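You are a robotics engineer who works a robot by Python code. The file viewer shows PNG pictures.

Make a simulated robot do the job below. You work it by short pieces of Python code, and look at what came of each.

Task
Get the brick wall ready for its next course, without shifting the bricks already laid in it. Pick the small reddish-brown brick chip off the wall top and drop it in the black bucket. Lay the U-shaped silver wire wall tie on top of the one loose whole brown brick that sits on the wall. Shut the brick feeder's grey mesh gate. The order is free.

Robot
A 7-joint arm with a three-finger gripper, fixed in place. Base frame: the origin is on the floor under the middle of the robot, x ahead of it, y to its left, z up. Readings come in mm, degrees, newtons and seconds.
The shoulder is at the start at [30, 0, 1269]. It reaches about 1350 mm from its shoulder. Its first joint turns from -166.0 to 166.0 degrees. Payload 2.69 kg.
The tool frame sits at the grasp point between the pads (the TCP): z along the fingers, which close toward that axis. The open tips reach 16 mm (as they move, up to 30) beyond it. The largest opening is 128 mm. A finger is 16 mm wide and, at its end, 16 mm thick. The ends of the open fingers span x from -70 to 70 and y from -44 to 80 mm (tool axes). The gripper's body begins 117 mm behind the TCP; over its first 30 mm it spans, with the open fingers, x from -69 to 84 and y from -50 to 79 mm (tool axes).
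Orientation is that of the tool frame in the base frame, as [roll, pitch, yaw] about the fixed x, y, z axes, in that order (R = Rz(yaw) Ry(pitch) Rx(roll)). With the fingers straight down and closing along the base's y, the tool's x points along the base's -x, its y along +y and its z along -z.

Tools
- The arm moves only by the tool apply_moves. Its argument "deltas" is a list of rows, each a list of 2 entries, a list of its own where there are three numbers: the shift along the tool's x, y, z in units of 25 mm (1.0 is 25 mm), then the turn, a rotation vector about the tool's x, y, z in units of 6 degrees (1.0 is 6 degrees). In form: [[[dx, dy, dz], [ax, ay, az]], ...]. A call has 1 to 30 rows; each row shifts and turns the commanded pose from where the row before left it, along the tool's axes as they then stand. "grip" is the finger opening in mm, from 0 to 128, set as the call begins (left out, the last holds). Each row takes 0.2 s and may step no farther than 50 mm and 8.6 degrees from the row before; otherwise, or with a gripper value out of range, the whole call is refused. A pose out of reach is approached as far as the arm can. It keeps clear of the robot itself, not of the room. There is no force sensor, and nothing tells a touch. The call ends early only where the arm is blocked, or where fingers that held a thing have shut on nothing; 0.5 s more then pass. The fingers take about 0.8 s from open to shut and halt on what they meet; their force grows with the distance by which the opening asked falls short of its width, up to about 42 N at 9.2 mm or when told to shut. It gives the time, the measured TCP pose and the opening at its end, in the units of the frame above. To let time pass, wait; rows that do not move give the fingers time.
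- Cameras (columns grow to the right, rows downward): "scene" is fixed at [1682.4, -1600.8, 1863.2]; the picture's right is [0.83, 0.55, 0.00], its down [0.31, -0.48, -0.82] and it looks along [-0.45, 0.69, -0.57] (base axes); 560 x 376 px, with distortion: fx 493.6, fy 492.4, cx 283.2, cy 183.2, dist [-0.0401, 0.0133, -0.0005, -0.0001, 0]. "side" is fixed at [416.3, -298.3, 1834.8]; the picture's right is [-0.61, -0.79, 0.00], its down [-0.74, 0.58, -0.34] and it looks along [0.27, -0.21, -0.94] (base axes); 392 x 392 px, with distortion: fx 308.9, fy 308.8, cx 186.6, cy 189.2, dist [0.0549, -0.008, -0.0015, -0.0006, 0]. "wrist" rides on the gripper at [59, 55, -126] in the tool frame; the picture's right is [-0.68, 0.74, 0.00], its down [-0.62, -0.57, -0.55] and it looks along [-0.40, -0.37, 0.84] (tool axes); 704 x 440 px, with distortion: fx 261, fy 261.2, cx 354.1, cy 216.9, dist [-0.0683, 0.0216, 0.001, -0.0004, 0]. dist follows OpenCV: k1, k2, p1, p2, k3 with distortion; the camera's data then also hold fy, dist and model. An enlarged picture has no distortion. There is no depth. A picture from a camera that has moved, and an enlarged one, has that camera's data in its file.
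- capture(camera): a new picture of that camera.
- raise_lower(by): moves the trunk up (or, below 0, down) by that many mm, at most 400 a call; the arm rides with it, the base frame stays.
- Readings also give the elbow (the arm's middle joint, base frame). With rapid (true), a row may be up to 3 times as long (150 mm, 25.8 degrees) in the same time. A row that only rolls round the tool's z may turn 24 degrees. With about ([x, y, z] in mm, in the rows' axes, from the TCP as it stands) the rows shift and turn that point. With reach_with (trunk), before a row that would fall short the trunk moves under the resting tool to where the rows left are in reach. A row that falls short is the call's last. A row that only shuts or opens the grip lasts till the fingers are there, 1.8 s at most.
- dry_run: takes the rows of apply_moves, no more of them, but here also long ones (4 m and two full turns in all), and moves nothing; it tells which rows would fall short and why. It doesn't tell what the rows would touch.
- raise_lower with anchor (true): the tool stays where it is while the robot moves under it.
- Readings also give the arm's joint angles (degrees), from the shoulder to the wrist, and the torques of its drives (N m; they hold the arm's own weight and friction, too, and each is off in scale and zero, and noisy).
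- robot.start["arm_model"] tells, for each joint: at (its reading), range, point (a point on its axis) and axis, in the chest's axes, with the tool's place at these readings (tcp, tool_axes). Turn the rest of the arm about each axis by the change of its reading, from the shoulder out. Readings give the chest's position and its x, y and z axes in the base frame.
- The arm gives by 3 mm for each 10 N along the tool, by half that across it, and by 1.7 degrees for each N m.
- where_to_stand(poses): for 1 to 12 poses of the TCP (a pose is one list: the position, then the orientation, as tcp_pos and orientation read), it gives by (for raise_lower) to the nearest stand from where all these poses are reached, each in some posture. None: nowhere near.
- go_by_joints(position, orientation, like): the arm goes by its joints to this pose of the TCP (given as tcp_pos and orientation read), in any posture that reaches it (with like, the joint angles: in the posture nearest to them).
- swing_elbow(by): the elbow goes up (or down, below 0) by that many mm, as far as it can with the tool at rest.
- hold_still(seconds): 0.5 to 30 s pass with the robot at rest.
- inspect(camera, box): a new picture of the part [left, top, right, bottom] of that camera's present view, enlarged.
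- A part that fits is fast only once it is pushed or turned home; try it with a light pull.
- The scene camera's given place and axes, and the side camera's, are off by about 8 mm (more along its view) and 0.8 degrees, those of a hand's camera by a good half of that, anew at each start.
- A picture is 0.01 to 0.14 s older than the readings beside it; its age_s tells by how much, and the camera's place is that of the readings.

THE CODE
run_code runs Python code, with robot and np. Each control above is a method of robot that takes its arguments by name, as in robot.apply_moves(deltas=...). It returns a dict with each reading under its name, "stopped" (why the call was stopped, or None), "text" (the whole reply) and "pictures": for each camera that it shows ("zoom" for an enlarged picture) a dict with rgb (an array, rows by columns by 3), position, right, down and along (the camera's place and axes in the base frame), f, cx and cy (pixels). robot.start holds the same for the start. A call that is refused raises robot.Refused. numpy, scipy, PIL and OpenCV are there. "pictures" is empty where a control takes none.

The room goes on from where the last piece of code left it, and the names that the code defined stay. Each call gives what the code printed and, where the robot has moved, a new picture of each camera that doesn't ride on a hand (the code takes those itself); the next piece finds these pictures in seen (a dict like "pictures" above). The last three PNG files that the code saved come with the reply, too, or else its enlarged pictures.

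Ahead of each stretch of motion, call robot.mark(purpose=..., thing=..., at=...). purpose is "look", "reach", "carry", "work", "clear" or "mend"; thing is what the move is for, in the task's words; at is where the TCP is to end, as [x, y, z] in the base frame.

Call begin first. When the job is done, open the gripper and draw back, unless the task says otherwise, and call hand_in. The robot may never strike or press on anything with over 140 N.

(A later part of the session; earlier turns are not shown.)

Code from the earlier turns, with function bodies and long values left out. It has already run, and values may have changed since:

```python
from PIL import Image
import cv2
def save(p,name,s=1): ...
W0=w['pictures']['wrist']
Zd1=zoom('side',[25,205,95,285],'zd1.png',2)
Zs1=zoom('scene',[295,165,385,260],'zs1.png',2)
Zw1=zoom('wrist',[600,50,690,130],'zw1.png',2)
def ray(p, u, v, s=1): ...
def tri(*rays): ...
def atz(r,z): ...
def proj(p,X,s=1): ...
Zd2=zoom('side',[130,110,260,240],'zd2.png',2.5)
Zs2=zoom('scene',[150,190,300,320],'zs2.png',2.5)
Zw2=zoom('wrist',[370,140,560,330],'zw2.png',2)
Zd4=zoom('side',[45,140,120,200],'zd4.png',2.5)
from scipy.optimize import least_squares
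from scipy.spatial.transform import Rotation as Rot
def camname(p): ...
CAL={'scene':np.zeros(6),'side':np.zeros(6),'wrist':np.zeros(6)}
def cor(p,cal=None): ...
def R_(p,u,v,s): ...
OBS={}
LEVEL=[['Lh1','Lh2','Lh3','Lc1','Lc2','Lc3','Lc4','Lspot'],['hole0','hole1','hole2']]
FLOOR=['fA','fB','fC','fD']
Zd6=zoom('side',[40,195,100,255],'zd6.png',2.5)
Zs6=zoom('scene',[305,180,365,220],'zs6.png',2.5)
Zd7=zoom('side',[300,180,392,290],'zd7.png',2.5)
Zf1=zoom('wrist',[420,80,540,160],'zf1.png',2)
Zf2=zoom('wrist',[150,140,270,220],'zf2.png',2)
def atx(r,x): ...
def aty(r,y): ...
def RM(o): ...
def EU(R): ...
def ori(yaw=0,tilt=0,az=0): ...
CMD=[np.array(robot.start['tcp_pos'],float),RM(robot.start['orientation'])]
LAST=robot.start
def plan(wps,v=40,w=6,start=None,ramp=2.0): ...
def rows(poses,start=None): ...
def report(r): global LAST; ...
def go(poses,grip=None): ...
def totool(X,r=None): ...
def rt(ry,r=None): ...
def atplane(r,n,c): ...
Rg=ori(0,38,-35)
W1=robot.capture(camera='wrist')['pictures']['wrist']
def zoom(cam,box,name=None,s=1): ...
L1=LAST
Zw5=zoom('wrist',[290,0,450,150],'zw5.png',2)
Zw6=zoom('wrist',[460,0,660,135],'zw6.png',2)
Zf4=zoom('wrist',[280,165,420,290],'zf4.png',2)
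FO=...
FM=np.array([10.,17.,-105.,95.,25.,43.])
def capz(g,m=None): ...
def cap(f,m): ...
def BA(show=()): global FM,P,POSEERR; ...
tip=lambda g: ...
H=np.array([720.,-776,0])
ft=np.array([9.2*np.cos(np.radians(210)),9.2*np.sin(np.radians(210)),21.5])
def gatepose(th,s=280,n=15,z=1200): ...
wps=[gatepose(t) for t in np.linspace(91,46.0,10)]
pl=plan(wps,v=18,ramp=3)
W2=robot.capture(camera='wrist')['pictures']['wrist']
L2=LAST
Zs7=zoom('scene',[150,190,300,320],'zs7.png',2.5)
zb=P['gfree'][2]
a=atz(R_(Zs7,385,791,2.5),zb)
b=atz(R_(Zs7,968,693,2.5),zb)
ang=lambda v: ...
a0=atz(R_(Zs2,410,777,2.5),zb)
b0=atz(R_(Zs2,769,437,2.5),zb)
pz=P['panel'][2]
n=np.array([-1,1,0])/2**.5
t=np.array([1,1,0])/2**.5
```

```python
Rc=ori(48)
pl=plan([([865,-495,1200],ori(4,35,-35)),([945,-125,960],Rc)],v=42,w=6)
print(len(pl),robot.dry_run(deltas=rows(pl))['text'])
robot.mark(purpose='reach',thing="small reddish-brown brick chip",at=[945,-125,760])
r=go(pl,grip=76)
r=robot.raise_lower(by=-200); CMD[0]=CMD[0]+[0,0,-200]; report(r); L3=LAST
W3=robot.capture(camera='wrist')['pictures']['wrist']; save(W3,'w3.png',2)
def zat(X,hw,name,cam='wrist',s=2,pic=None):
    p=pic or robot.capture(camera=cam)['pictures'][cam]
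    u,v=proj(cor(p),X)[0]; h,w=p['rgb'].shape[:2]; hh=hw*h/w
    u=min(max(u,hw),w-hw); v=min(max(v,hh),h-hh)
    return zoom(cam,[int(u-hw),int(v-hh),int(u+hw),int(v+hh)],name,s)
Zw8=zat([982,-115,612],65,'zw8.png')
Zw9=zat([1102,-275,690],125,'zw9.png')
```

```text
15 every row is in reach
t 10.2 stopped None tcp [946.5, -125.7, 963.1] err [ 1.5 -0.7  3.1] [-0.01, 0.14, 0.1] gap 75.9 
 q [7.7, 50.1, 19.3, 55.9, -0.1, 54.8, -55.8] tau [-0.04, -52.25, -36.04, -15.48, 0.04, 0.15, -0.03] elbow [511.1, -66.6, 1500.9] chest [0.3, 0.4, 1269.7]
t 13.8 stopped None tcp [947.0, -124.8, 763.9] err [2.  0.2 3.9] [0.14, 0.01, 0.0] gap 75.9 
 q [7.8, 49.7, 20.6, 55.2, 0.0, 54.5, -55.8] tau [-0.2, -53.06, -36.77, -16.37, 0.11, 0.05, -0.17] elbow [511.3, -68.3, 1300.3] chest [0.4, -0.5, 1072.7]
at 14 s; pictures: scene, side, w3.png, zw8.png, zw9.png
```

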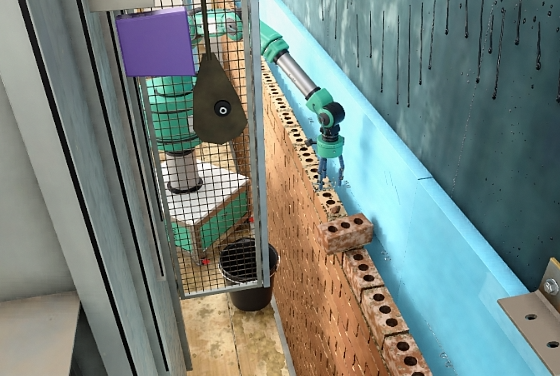

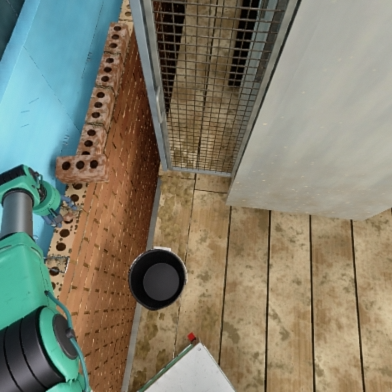

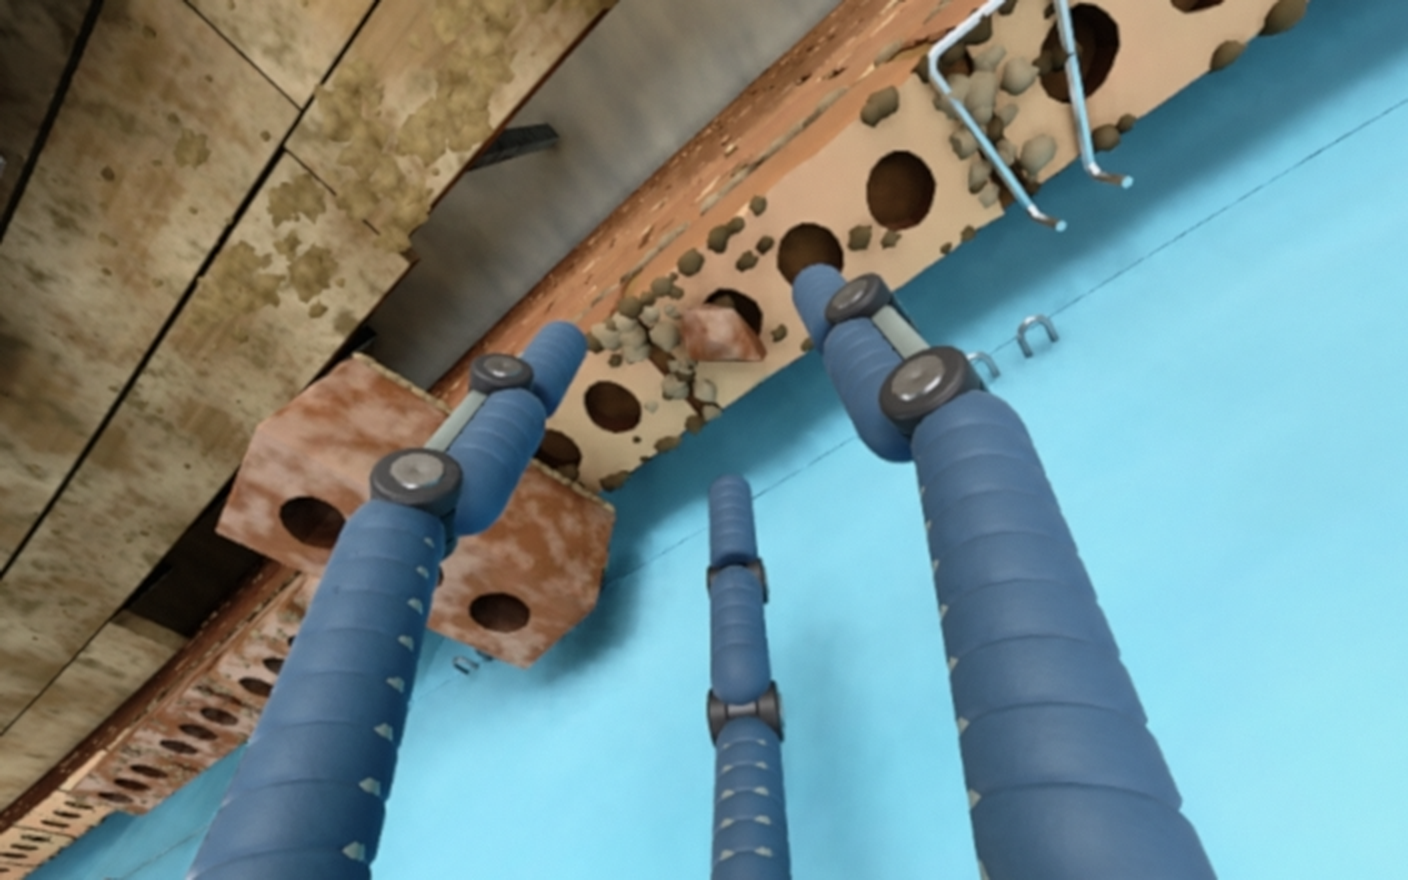

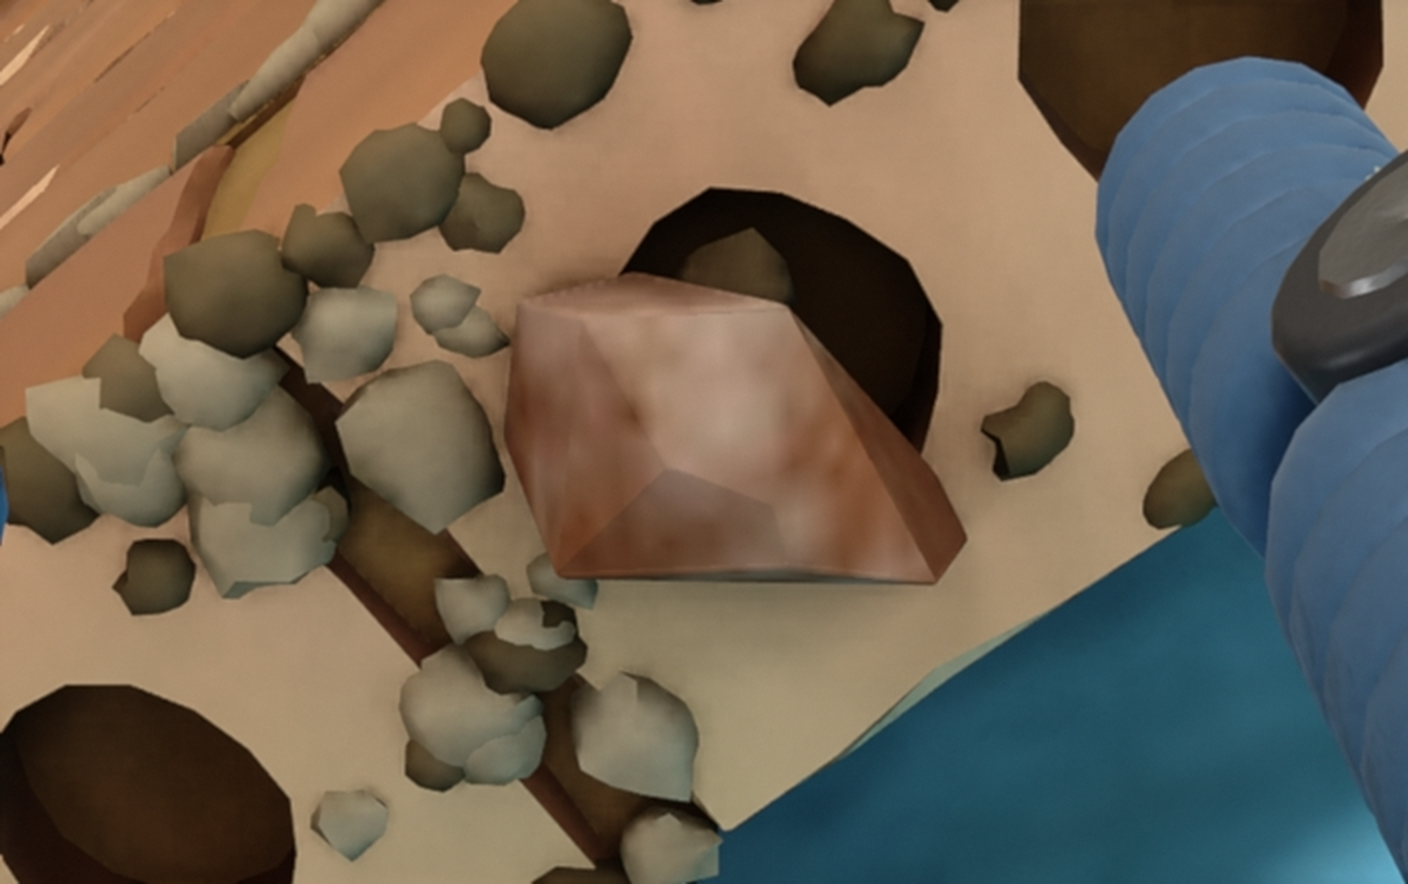

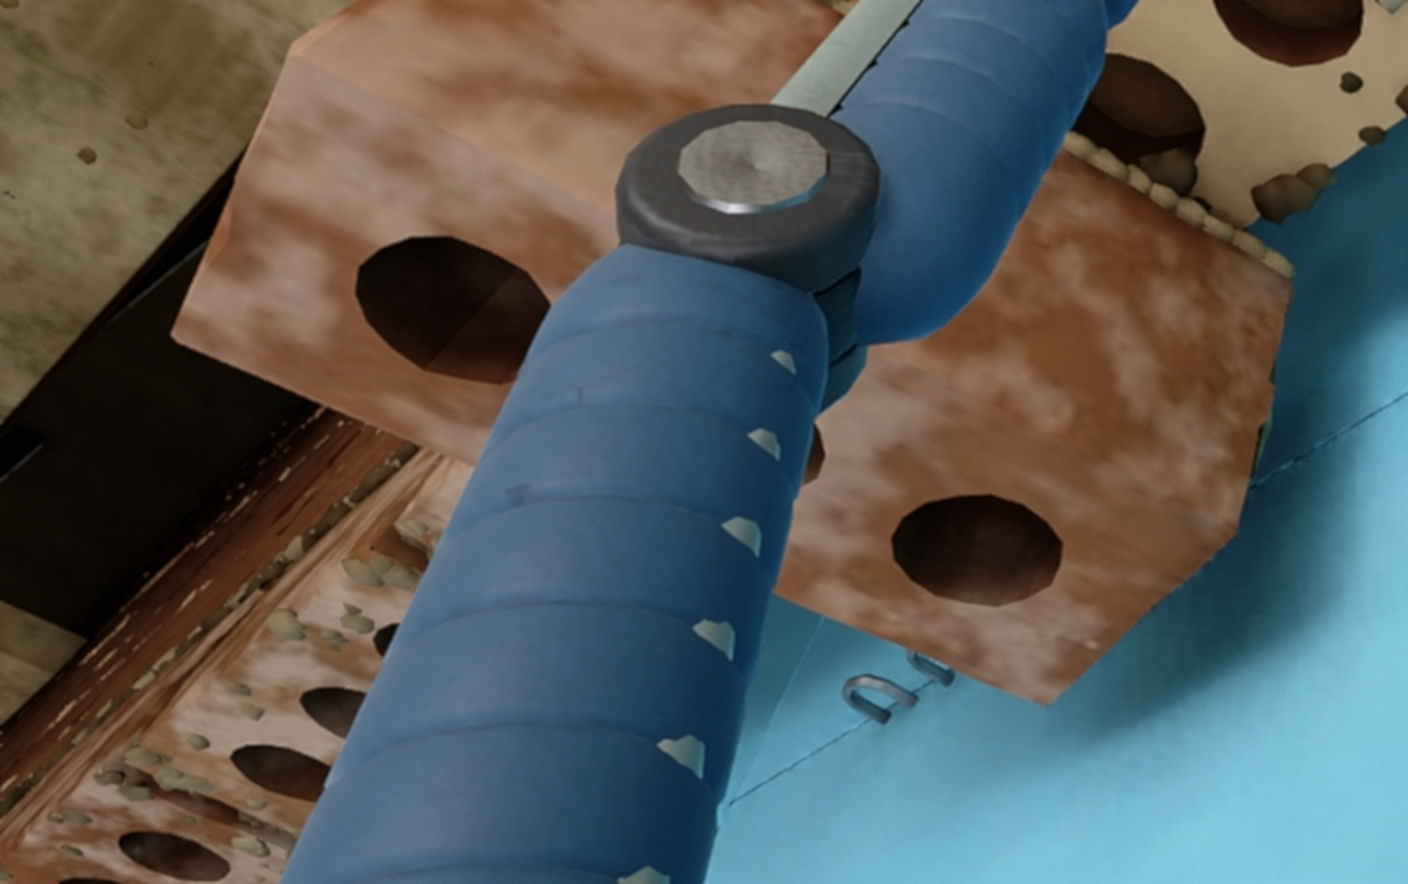

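```python
Zw10=zoom('wrist',[420,0,600,130],'zw10.png',2)
Zf5=zoom('wrist',[180,120,500,260],'zf5.png',2)
Zs9=zat([947,-125,800],55,'zs9.png','scene',2.5)
```

```text
at 14 s; pictures: zw10.png, zf5.png, zs9.png
```

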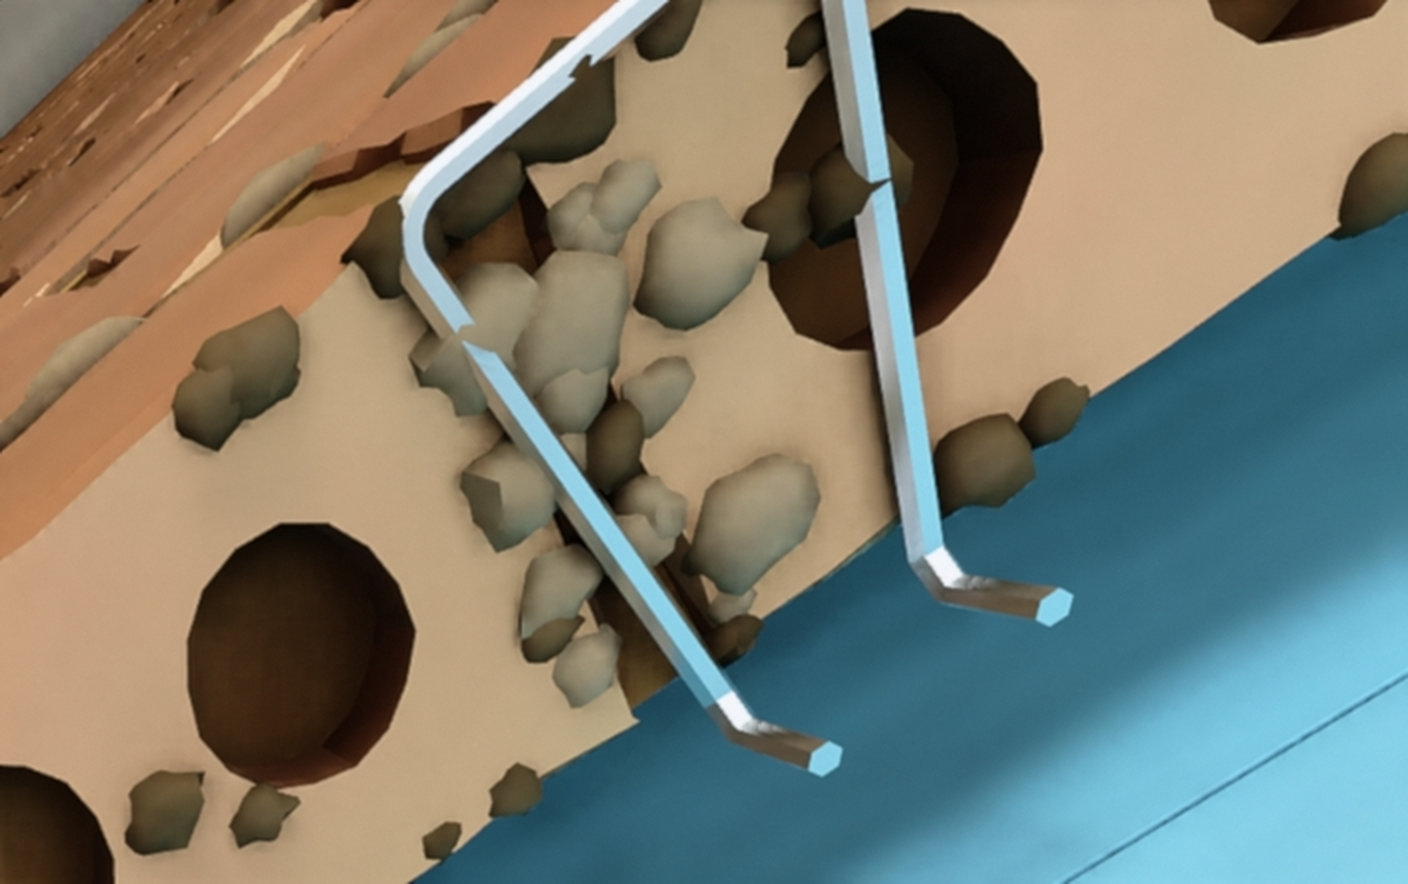

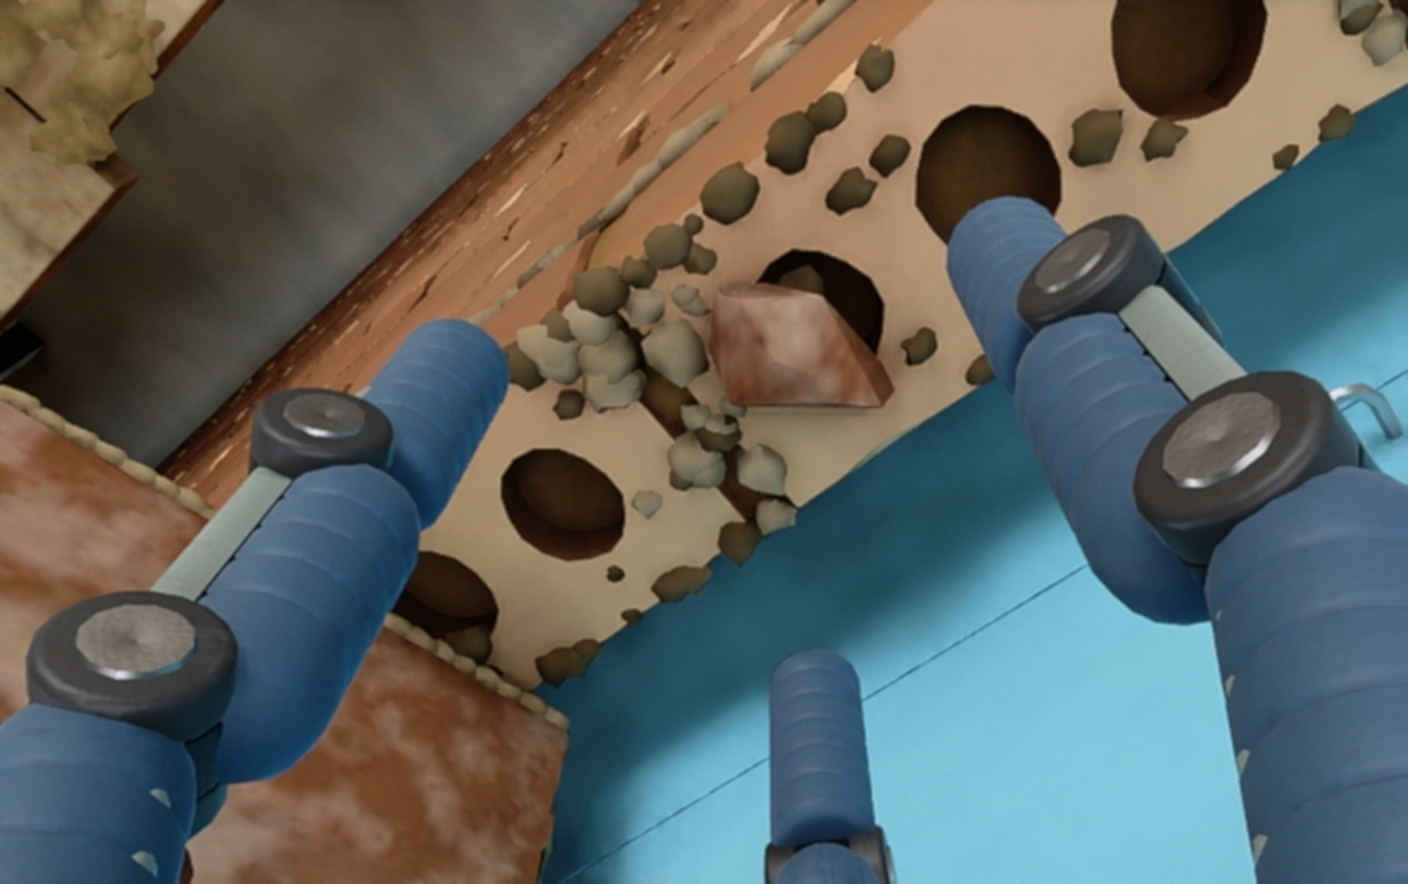

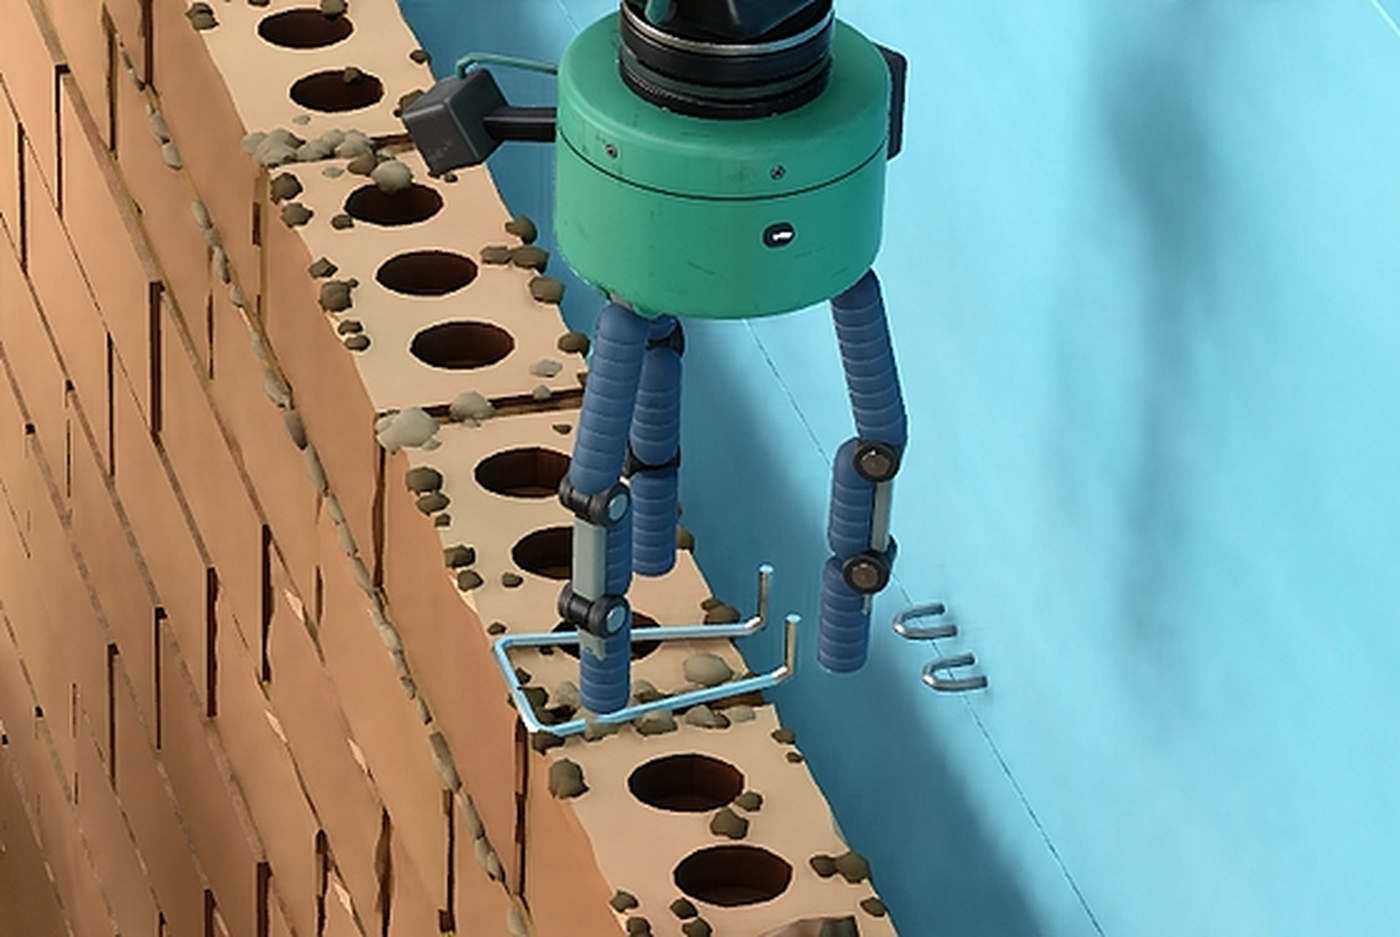

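```python
OBS['tipA(near brick)'].append((Zw10,825,758,2)); OBS['tipB'].append((Zw10,1054,607,2))
OBS['hole1'].append((Zw10,300,655,2)); OBS['hole0'].append((Zw10,903,185,2))
OBS['Lh1'].append((Zw9,977,552,2)); OBS['Lc1'].append((Zw9,1049,708,2)); OBS['Lc2'].append((Zw9,171,339,2))
OBS['hole4']=[(Zd6,556,52,2.5),(Zf5,563,505,2)]
OBS['wcorner']=[(Zw10,638,721,2),(Zw1,713,512,2),(Zs6,674,206,2.5)]
OBS['cA']=[(Zd6,333,383,2.5),(Zs6,822,594,2.5),(Zw8,934,584,2)]
OBS['cA2']=[(Zd6,335,403,2.5),(Zs6,833,642,2.5),(Zw8,967,539,2)]
FO+=[(Zf5,1067,257,2,L3,90,-1,0),(Zf5,324,411,2,L3,-30,1,0),(Zf5,1219,435,2,L3,90,-1,1),(Zf5,135,638,2,L3,-30,1,1),
     (Zs9,865,574,2.5,L3,210,1,0),(Zs9,876,462,2.5,L3,210,1,1),(Zs9,616,620,2.5,L3,-30,-1,0),(Zs9,618,508,2.5,L3,-30,-1,1)]
# the middle joint sits a little farther out than the end joint
def cap(f,m):
    r=f[4];g=r['finger_gap'];a=np.radians(f[5]);e=np.array([np.cos(a),np.sin(a),0]);n=np.array([-e[1],e[0],0])
    t=e*(g/2+m[1]+1.6*f[7])+n*f[6]*m[0]+np.array([0,0,capz(g,m)-f[7]*m[5]])
    return np.array(r['tcp_pos'])+RM(r['orientation'])@t
BA(['hole0','hole1','hole2','hole4','wcorner','Lh2','cA','cA2','tipB','tipA(near brick)'])
print([(g,round(float(tip(g)),1)) for g in (2.4,20,40,60,70,80,90,100,128)])
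for nm,o in [('Btop',[(Zw8,560,577,2),(Zs6,742,712,2.5)]),('C',[(Zw8,504,432,2),(Zs6,677,796,2.5)]),('D',[(Zw8,520,303,2),(Zs6,594,742,2.5)]),('D2',[(Zw8,520,303,2),(Zd6,556,347,2.5)]),('E',[(Zw8,789,306,2),(Zd6,465,424,2.5)]),('apex',[(Zw8,670,469,2),(Zd6,463,343,2.5)]),('G',[(Zw8,636,272,2),(Zd6,520,395,2.5)])]:
    print(nm,tri(*[R_(*a) for a in o]))
print([atz(R_(Zw8,u,v,2),606) for u,v in [(520,303),(636,272),(789,306),(922,455),(967,539),(504,432)]])
def overlay(p,s,lines,name,col=(255,0,0)):
    im=np.array(Image.fromarray(p['rgb'].astype(np.uint8)).resize((int(p['rgb'].shape[1]*s),int(p['rgb'].shape[0]*s)),Image.LANCZOS))
    for l in lines:
        cv2.polylines(im,[(proj(cor(p),l,s)*16).round().astype(np.int32)],False,col,1,cv2.LINE_AA,4)
    Image.fromarray(im).save(name); return im
def tips(p,R,g,dz=0):
    out=[]
    for a in np.radians([90,-30,210]):
        t=np.linspace(0,2*np.pi,25)
        out.append(np.array(p)+(R@np.stack([(g/2+8)*np.cos(a)+8*np.cos(t),(g/2+8)*np.sin(a)+8*np.sin(t),0*t+tip(g)+dz])).T)
    return out
Zs10=zat([947,-125,760],35,None,'scene')
overlay(Zs10,2.5,tips(L3['tcp_pos'],RM(L3['orientation']),75.9),'o1.png')
overlay(Zf5,2,tips(L3['tcp_pos'],RM(L3['orientation']),75.9),'o2.png');
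```

```text
cost 61.9 {'scene': [4.3, -1.24, -6.81, 0.35, 0.44, 1.17], 'side': [-5.79, -3.22, 4.17, 0.17, -0.27, 0.1], 'wrist': [0.86, 1.41, 2.39, 0.21, 0.16, -0.29]} sd wrist [0.21, 0.88, 1.19, 0.09, 0.07, 0.05] FM [  9.6  14.7 -75.9  65.2  22.   41.9] cap res [0.4 0.2 0.4 0.4 0.3 0.3 0.9 0.5 0.6 1.1 1.2 1.  1.1 0.1 0.5 0.5 1.  0.5]
tipA(near brick) [899.9  42.  630.8] sd [0.5 0.8 1.7] res [0.4 0.6 0.2 0.1]
tipB [877.2  64.9 630.5] sd [0.6 0.8 1.7] res [0.4 0.2 0.3 0.1]
hole1 [896.9 -30.8 604.1] sd [0.5 0.6 1.7] res [0.6 0.3 0.2 0.2]
hole0 [830.1  34.8 603.6] sd [0.6 0.7 1.6] res [0.4 1.1 0.3 0.1]
hole2 [936.  -69.5 603.7] sd [0.7 0.8 1.7] res [0.  0.1]
Lh2 [1103.5 -274.8  691.8] sd [0.8 0.7 1.7] res [0.1 0.2]
hole4 [1039.3 -175.5  604.6] sd [1.7 0.6 3.1] res [0.1 0. ]
wcorner [900.9  27.8 602.4] sd [0.6 0.8 1.8] res [0.  0.1 0.3]
cA [991.3 -89.4 620.7] sd [0.6 0.5 1.8] res [0.6 0.1 0.1]
cA2 [992.  -84.6 607.1] sd [0.7 0.6 1.8] res [0.4 0.  0.1]
[(2.4, 28.0), (20, 30.3), (40, 31.3), (60, 30.9), (70, 30.0), (80, 28.8), (90, 27.2), (100, 25.0), (128, 16.0)]
Btop (array([ 995. , -128.5,  620.7]), [0.6, 0.6])
C (array([ 986.6, -135.8,  603.3]), [0.7, 0.7])
D (array([ 969.8, -135.3,  608.4]), [0.3, 0.3])
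D2 (array([ 969.8, -135.7,  608.6]), [0.4, 0.4])
E (array([ 967.4, -107.6,  607.7]), [0.1, 0.1])
apex (array([ 987.2, -117.7,  605.6]), [0.4, 0.4])
G (array([ 962. , -123.8,  616.2]), [0.4, 0.4])
[array([ 970.4, -135.5,  606. ]), array([ 965.8, -123.7,  606. ]), array([ 967.9, -107.3,  606. ]), array([983. , -90.8, 606. ]), array([992.3, -84.4, 606. ]), array([ 984.9, -136.1,  606. ])]
at 14 s; pictures: o1.png, o2.png
```

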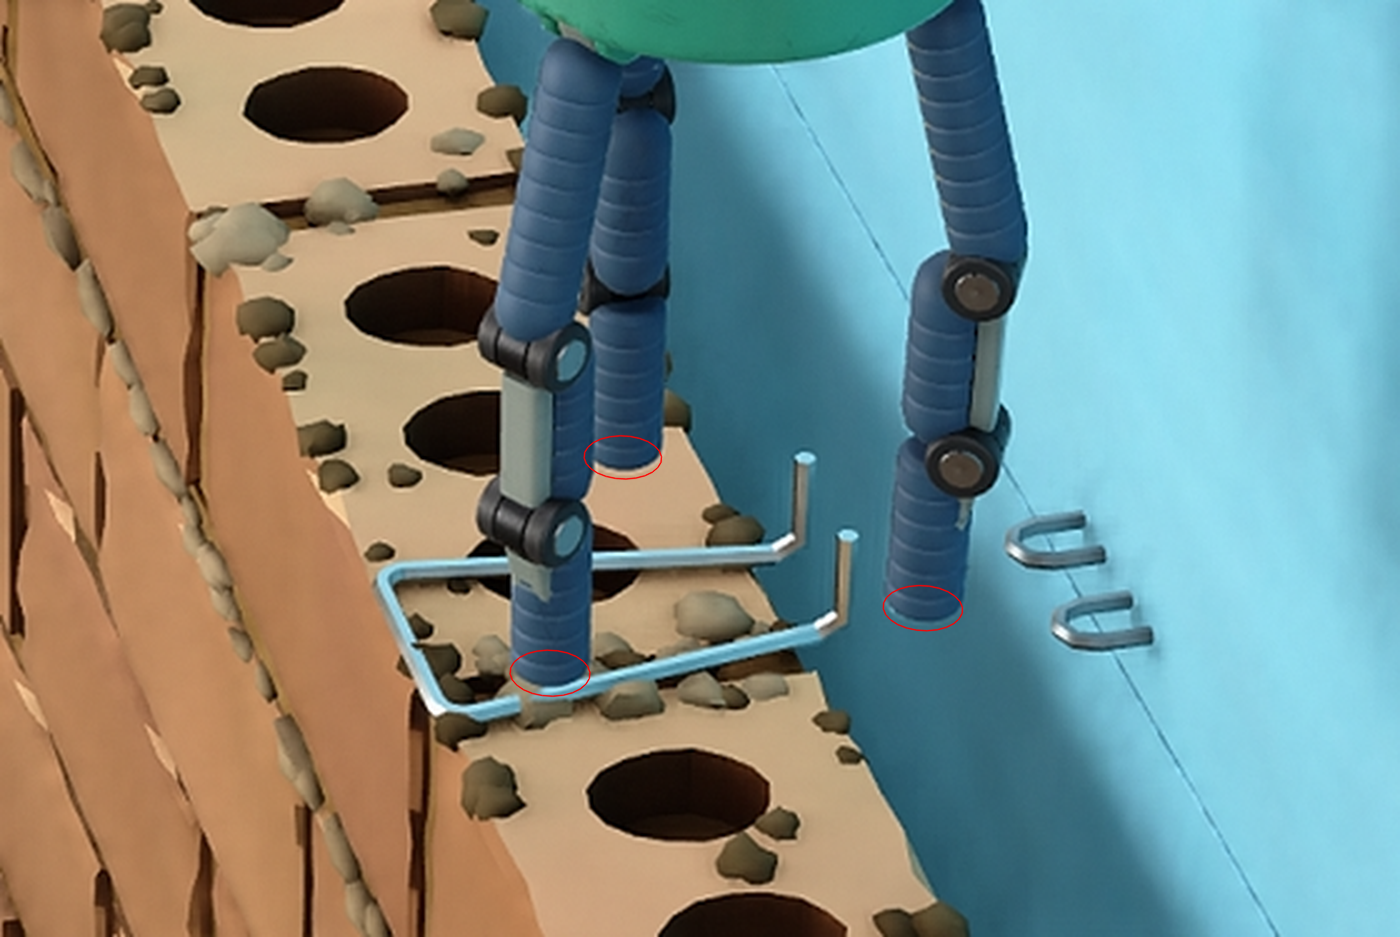

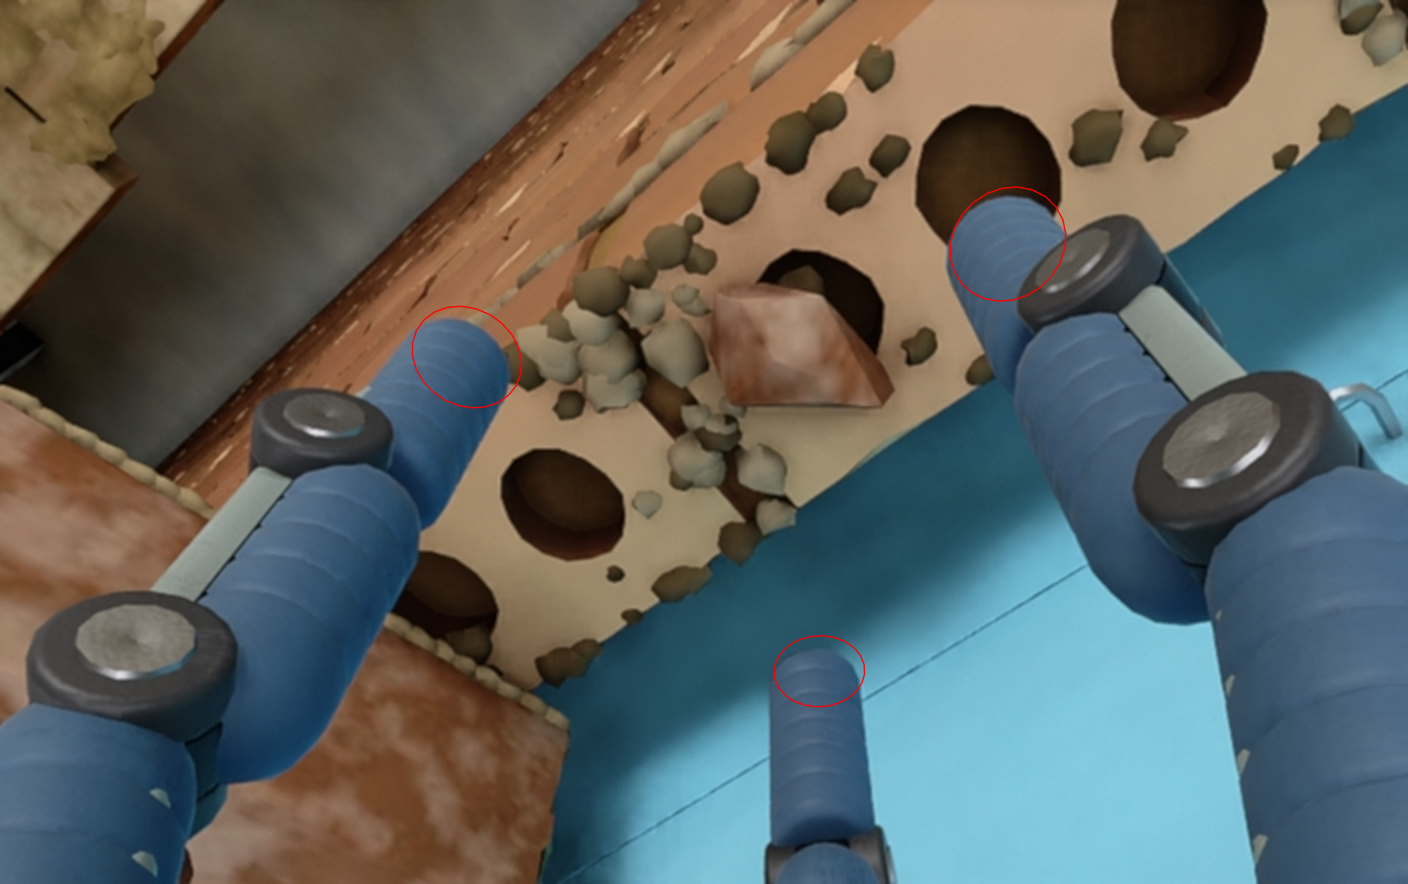

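```python
CMD[0]=CMD[0]+[1,0,2.5]
Rc=ori(39)
robot.mark(purpose='reach',thing="small reddish-brown brick chip",at=[981,-119,635])
pl=plan([([979,-119.4,680],Rc),([980.6,-119.2,637],Rc)],v=28,w=5)
r=go(pl,grip=66); L4=LAST
Zw11=zoom('wrist',[230,110,490,270],'zw11.png',2)
Zs11=zat([981,-119,630],35,None,'scene')
overlay(Zs11,2.5,tips(L4['tcp_pos'],RM(L4['orientation']),L4['finger_gap'],-1.3),'o1.png');
```

```text
t 15.6 stopped None tcp [982.5, -119.9, 636.5] err [ 1.9 -0.7 -0.5] [0.25, -0.31, -0.1] gap 65.5 
 q [7.2, 63.5, 18.5, 45.1, 0.3, 52.6, -46.5] tau [0.25, -58.46, -37.36, -14.96, 0.06, 0.19, -0.09] elbow [552.2, -65.2, 1191.4] chest [0.5, -0.5, 1072.7]
at 16 s; pictures: scene, side, zw11.png, o1.png
```

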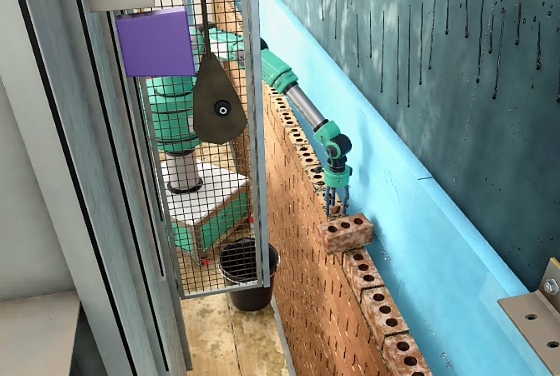

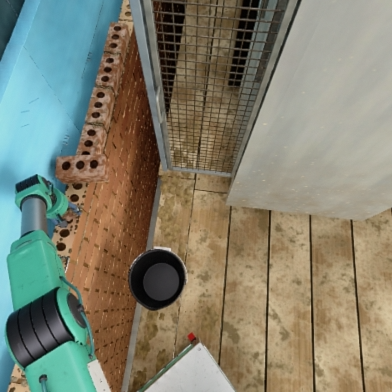

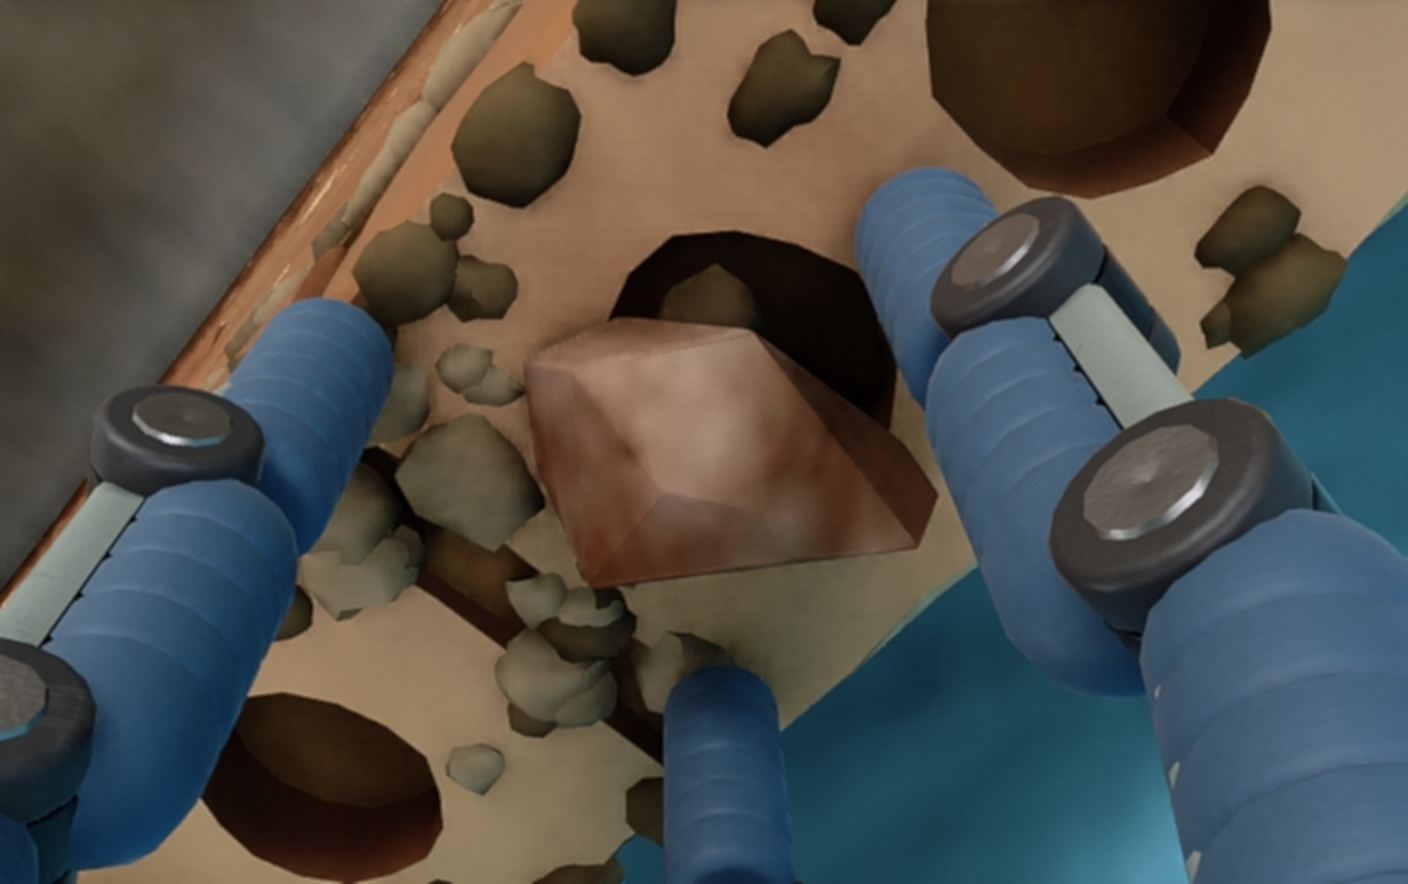

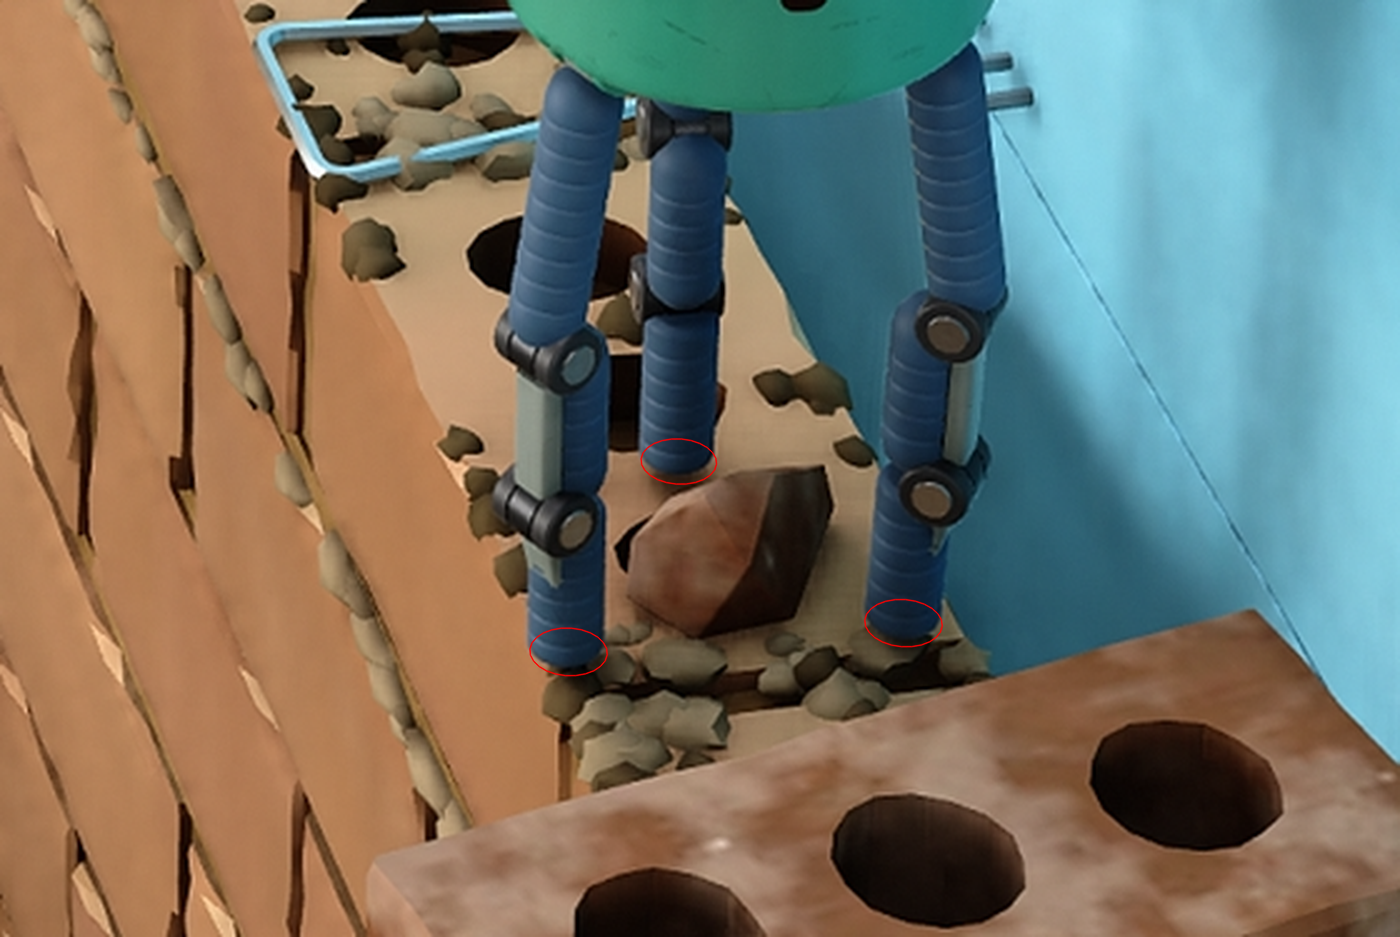

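```python
READ=[robot.start,L1,L3,L4]
def rd_of(p):
    d=[np.linalg.norm(np.array(r['tcp_pos'])+RM(r['orientation'])@[59,55,-126]-p['position']) for r in READ]
    return int(np.argmin(d))
for p in (W0,W1,W3,Zw11): print(totool(p['position'],READ[rd_of(p)]).round(2).tolist(),(RM(READ[rd_of(p)]['orientation']).T@p['along']).round(4).tolist(),(RM(READ[rd_of(p)]['orientation']).T@p['right']).round(4).tolist())
```

```text
[59.62, 55.2, -127.8] [-0.4053, -0.3706, 0.8357] [-0.677, 0.7359, -0.0019]
[59.27, 56.32, -127.29] [-0.4015, -0.3715, 0.8371] [-0.6751, 0.7377, 0.0037]
[59.73, 54.7, -125.61] [-0.4033, -0.373, 0.8356] [-0.6761, 0.7369, 0.0026]
[58.91, 54.41, -126.71] [-0.4044, -0.3683, 0.8371] [-0.6746, 0.7382, -0.0013]
at 16 s; pictures: none, as the robot has not moved
```

```python
def CR(p): return np.stack([p['right'],p['down'],p['along']],1).astype(float)
prs=[(W0,robot.start),(W1,L1),(W2,L2),(W3,L3),(Zw11,L4)]
CT=np.mean([totool(p['position'],r) for p,r in prs],0); CT=np.clip(CT,[58.5,54.5,-126.4],[59.4,55.5,-125.5])
CRt=Rot.from_matrix([RM(r['orientation']).T@CR(p) for p,r in prs]).mean().as_matrix()
def tcpcam(p):
    R=Rot.from_matrix(CR(p)@CRt.T).as_matrix(); return np.array(p['position'])-R@CT,R
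for p,r in prs:
    t,R=tcpcam(p); print(t,np.round(EU(R),2).tolist(),r['tcp_pos'],r['orientation'])
def fake(p,r):
    t,R=tcpcam(p); return {'tcp_pos':t,'orientation':EU(R),'finger_gap':r['finger_gap']}
FK={id(r):fake(p,r) for p,r in prs}
FO+=[(Zw11,995,251,2,L4,90,-1,0),(Zw11,184,414,2,L4,-30,1,0),(Zw11,1150,477,2,L4,90,-1,1),
     (Zs11,931,496,2.5,L4,210,1,0),(Zs11,945,331,2.5,L4,210,1,1),(Zs11,575,528,2.5,L4,-30,-1,0),(Zs11,578,365,2.5,L4,-30,-1,1)]
FO=[f[:4]+(FK.get(id(f[4]),f[4]),)+f[5:] for f in FO]
OBS['cA'].append((Zw11,918,548,2)); OBS['cA2'].append((Zw11,938,494,2))
OBS['cB']=[(Zw8,560,577,2),(Zs6,742,712,2.5),(Zw11,590,587,2)]
OBS['cE']=[(Zw8,789,306,2),(Zd6,465,424,2.5),(Zw11,752,330,2)]
OBS['cr']=[(Zw8,752,228,2),(Zw11,716,264,2)]
BA(['hole0','hole1','hole2','hole4','wcorner','Lh2','cA','cA2','cE','tipB','tipA(near brick)'])
print([(g,round(float(tip(g)),1)) for g in (2.4,20,40,60,70,80,90,100,128)])
print({k:np.round(v,2).tolist() for k,v in POSEERR.items()})
a=overlay(Zs11,2.5,tips(*tcpcam(Zw11),L4['finger_gap']),'o1.png');
a=overlay(Zs10,2.5,tips(*tcpcam(W3),L3['finger_gap']),'o2.png');
```

```text
[ 316.9 -588.  1272.2] [179.94, 0.04, 179.93] [317.0, -588.1, 1270.7] [-180.0, -0.1, 180.0]
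[ 659.8 -474.9 1218.2] [-155.92, 30.4, -173.5] [660.4, -476.2, 1218.2] [-156.0, 30.6, -173.5]
[ 888.1 -553.8 1211.8] [-155.98, 30.51, -173.43] [887.2, -553.4, 1212.1] [-155.9, 30.4, -173.3]
[ 947.2 -125.7  763.2] [-179.96, 0.08, -131.99] [947.0, -124.8, 763.9] [179.9, 0.1, -132.0]
[ 983.  -119.8  636.7] [179.86, 0.4, -140.98] [982.5, -119.9, 636.5] [180.0, 0.4, -141.1]
cost 40.8 {'scene': [3.92, -1.06, -9.54, 0.35, 0.46, 1.07], 'side': [-5.13, -2.77, 2.95, 0.23, -0.31, 0.1], 'wrist': [0.82, 1.66, 1.83, 0.14, 0.17, -0.29]} sd wrist [0.16, 0.82, 1.19, 0.08, 0.06, 0.05] FM [  9.5  14.6 -82.8  70.8  22.2  41.7] cap res [0.1 0.3 0.5 0.2 0.3 0.3 0.2 0.1 0.2 0.5 0.3 0.3 0.2 0.4 1.3 1.1 0.7 0.5 0.5 0.3 0.1 0.4 1.  1.1 0.7]
tipA(near brick) [900.5  42.1 631.4] sd [0.5 0.7 1.7] res [0.4 0.5 0.2 0.1]
tipB [877.8  65.  631.1] sd [0.5 0.7 1.7] res [0.4 0.3 0.2 0.1]
hole1 [897.5 -30.7 604.6] sd [0.4 0.5 1.6] res [0.6 0.3 0.2 0.2]
hole0 [830.7  34.9 604.1] sd [0.5 0.6 1.6] res [0.4 1.3 0.3 0.1]
hole2 [936.8 -69.4 604.2] sd [0.7 0.7 1.7] res [0.1 0.2]
Lh2 [1104.5 -274.9  692.3] sd [0.7 0.7 1.7] res [0.2 0.3]
hole4 [1040.2 -175.5  605. ] sd [1.7 0.5 3. ] res [0.1 0. ]
wcorner [901.6  28.  602.9] sd [0.5 0.7 1.7] res [0.  0.1 0.1]
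cA [992.1 -89.2 621.2] sd [0.6 0.4 1.7] res [0.5 0.1 0.2 0.1]
cA2 [992.8 -84.4 607.5] sd [0.6 0.4 1.7] res [0.5 0.1 0.  0.1]
cE [ 966.8 -107.9  612.1] sd [1.8 0.5 4.7] res [0.2 0.5 0.1]
[(2.4, 26.5), (20, 28.6), (40, 29.6), (60, 29.2), (70, 28.5), (80, 27.4), (90, 25.9), (100, 24.0), (128, 16.0)]
{(np.float64(258.0), np.float64(-533.0), np.float64(1399.0)): [-0.07, -0.14, 0.08, 0.05, -0.03, -0.06], (np.float64(866.0), np.float64(-133.0), np.float64(890.0)): [-0.04, 0.31, 0.1, -0.03, 0.0, 0.02], (np.float64(551.0), np.float64(-385.0), np.float64(1268.0)): [0.09, 0.06, -0.06, -0.01, 0.03, 0.02], (np.float64(902.0), np.float64(-115.0), np.float64(763.0)): [-0.2, -0.28, 0.0, 0.02, -0.02, -0.0]}
at 16 s; pictures: o1.png, o2.png
```

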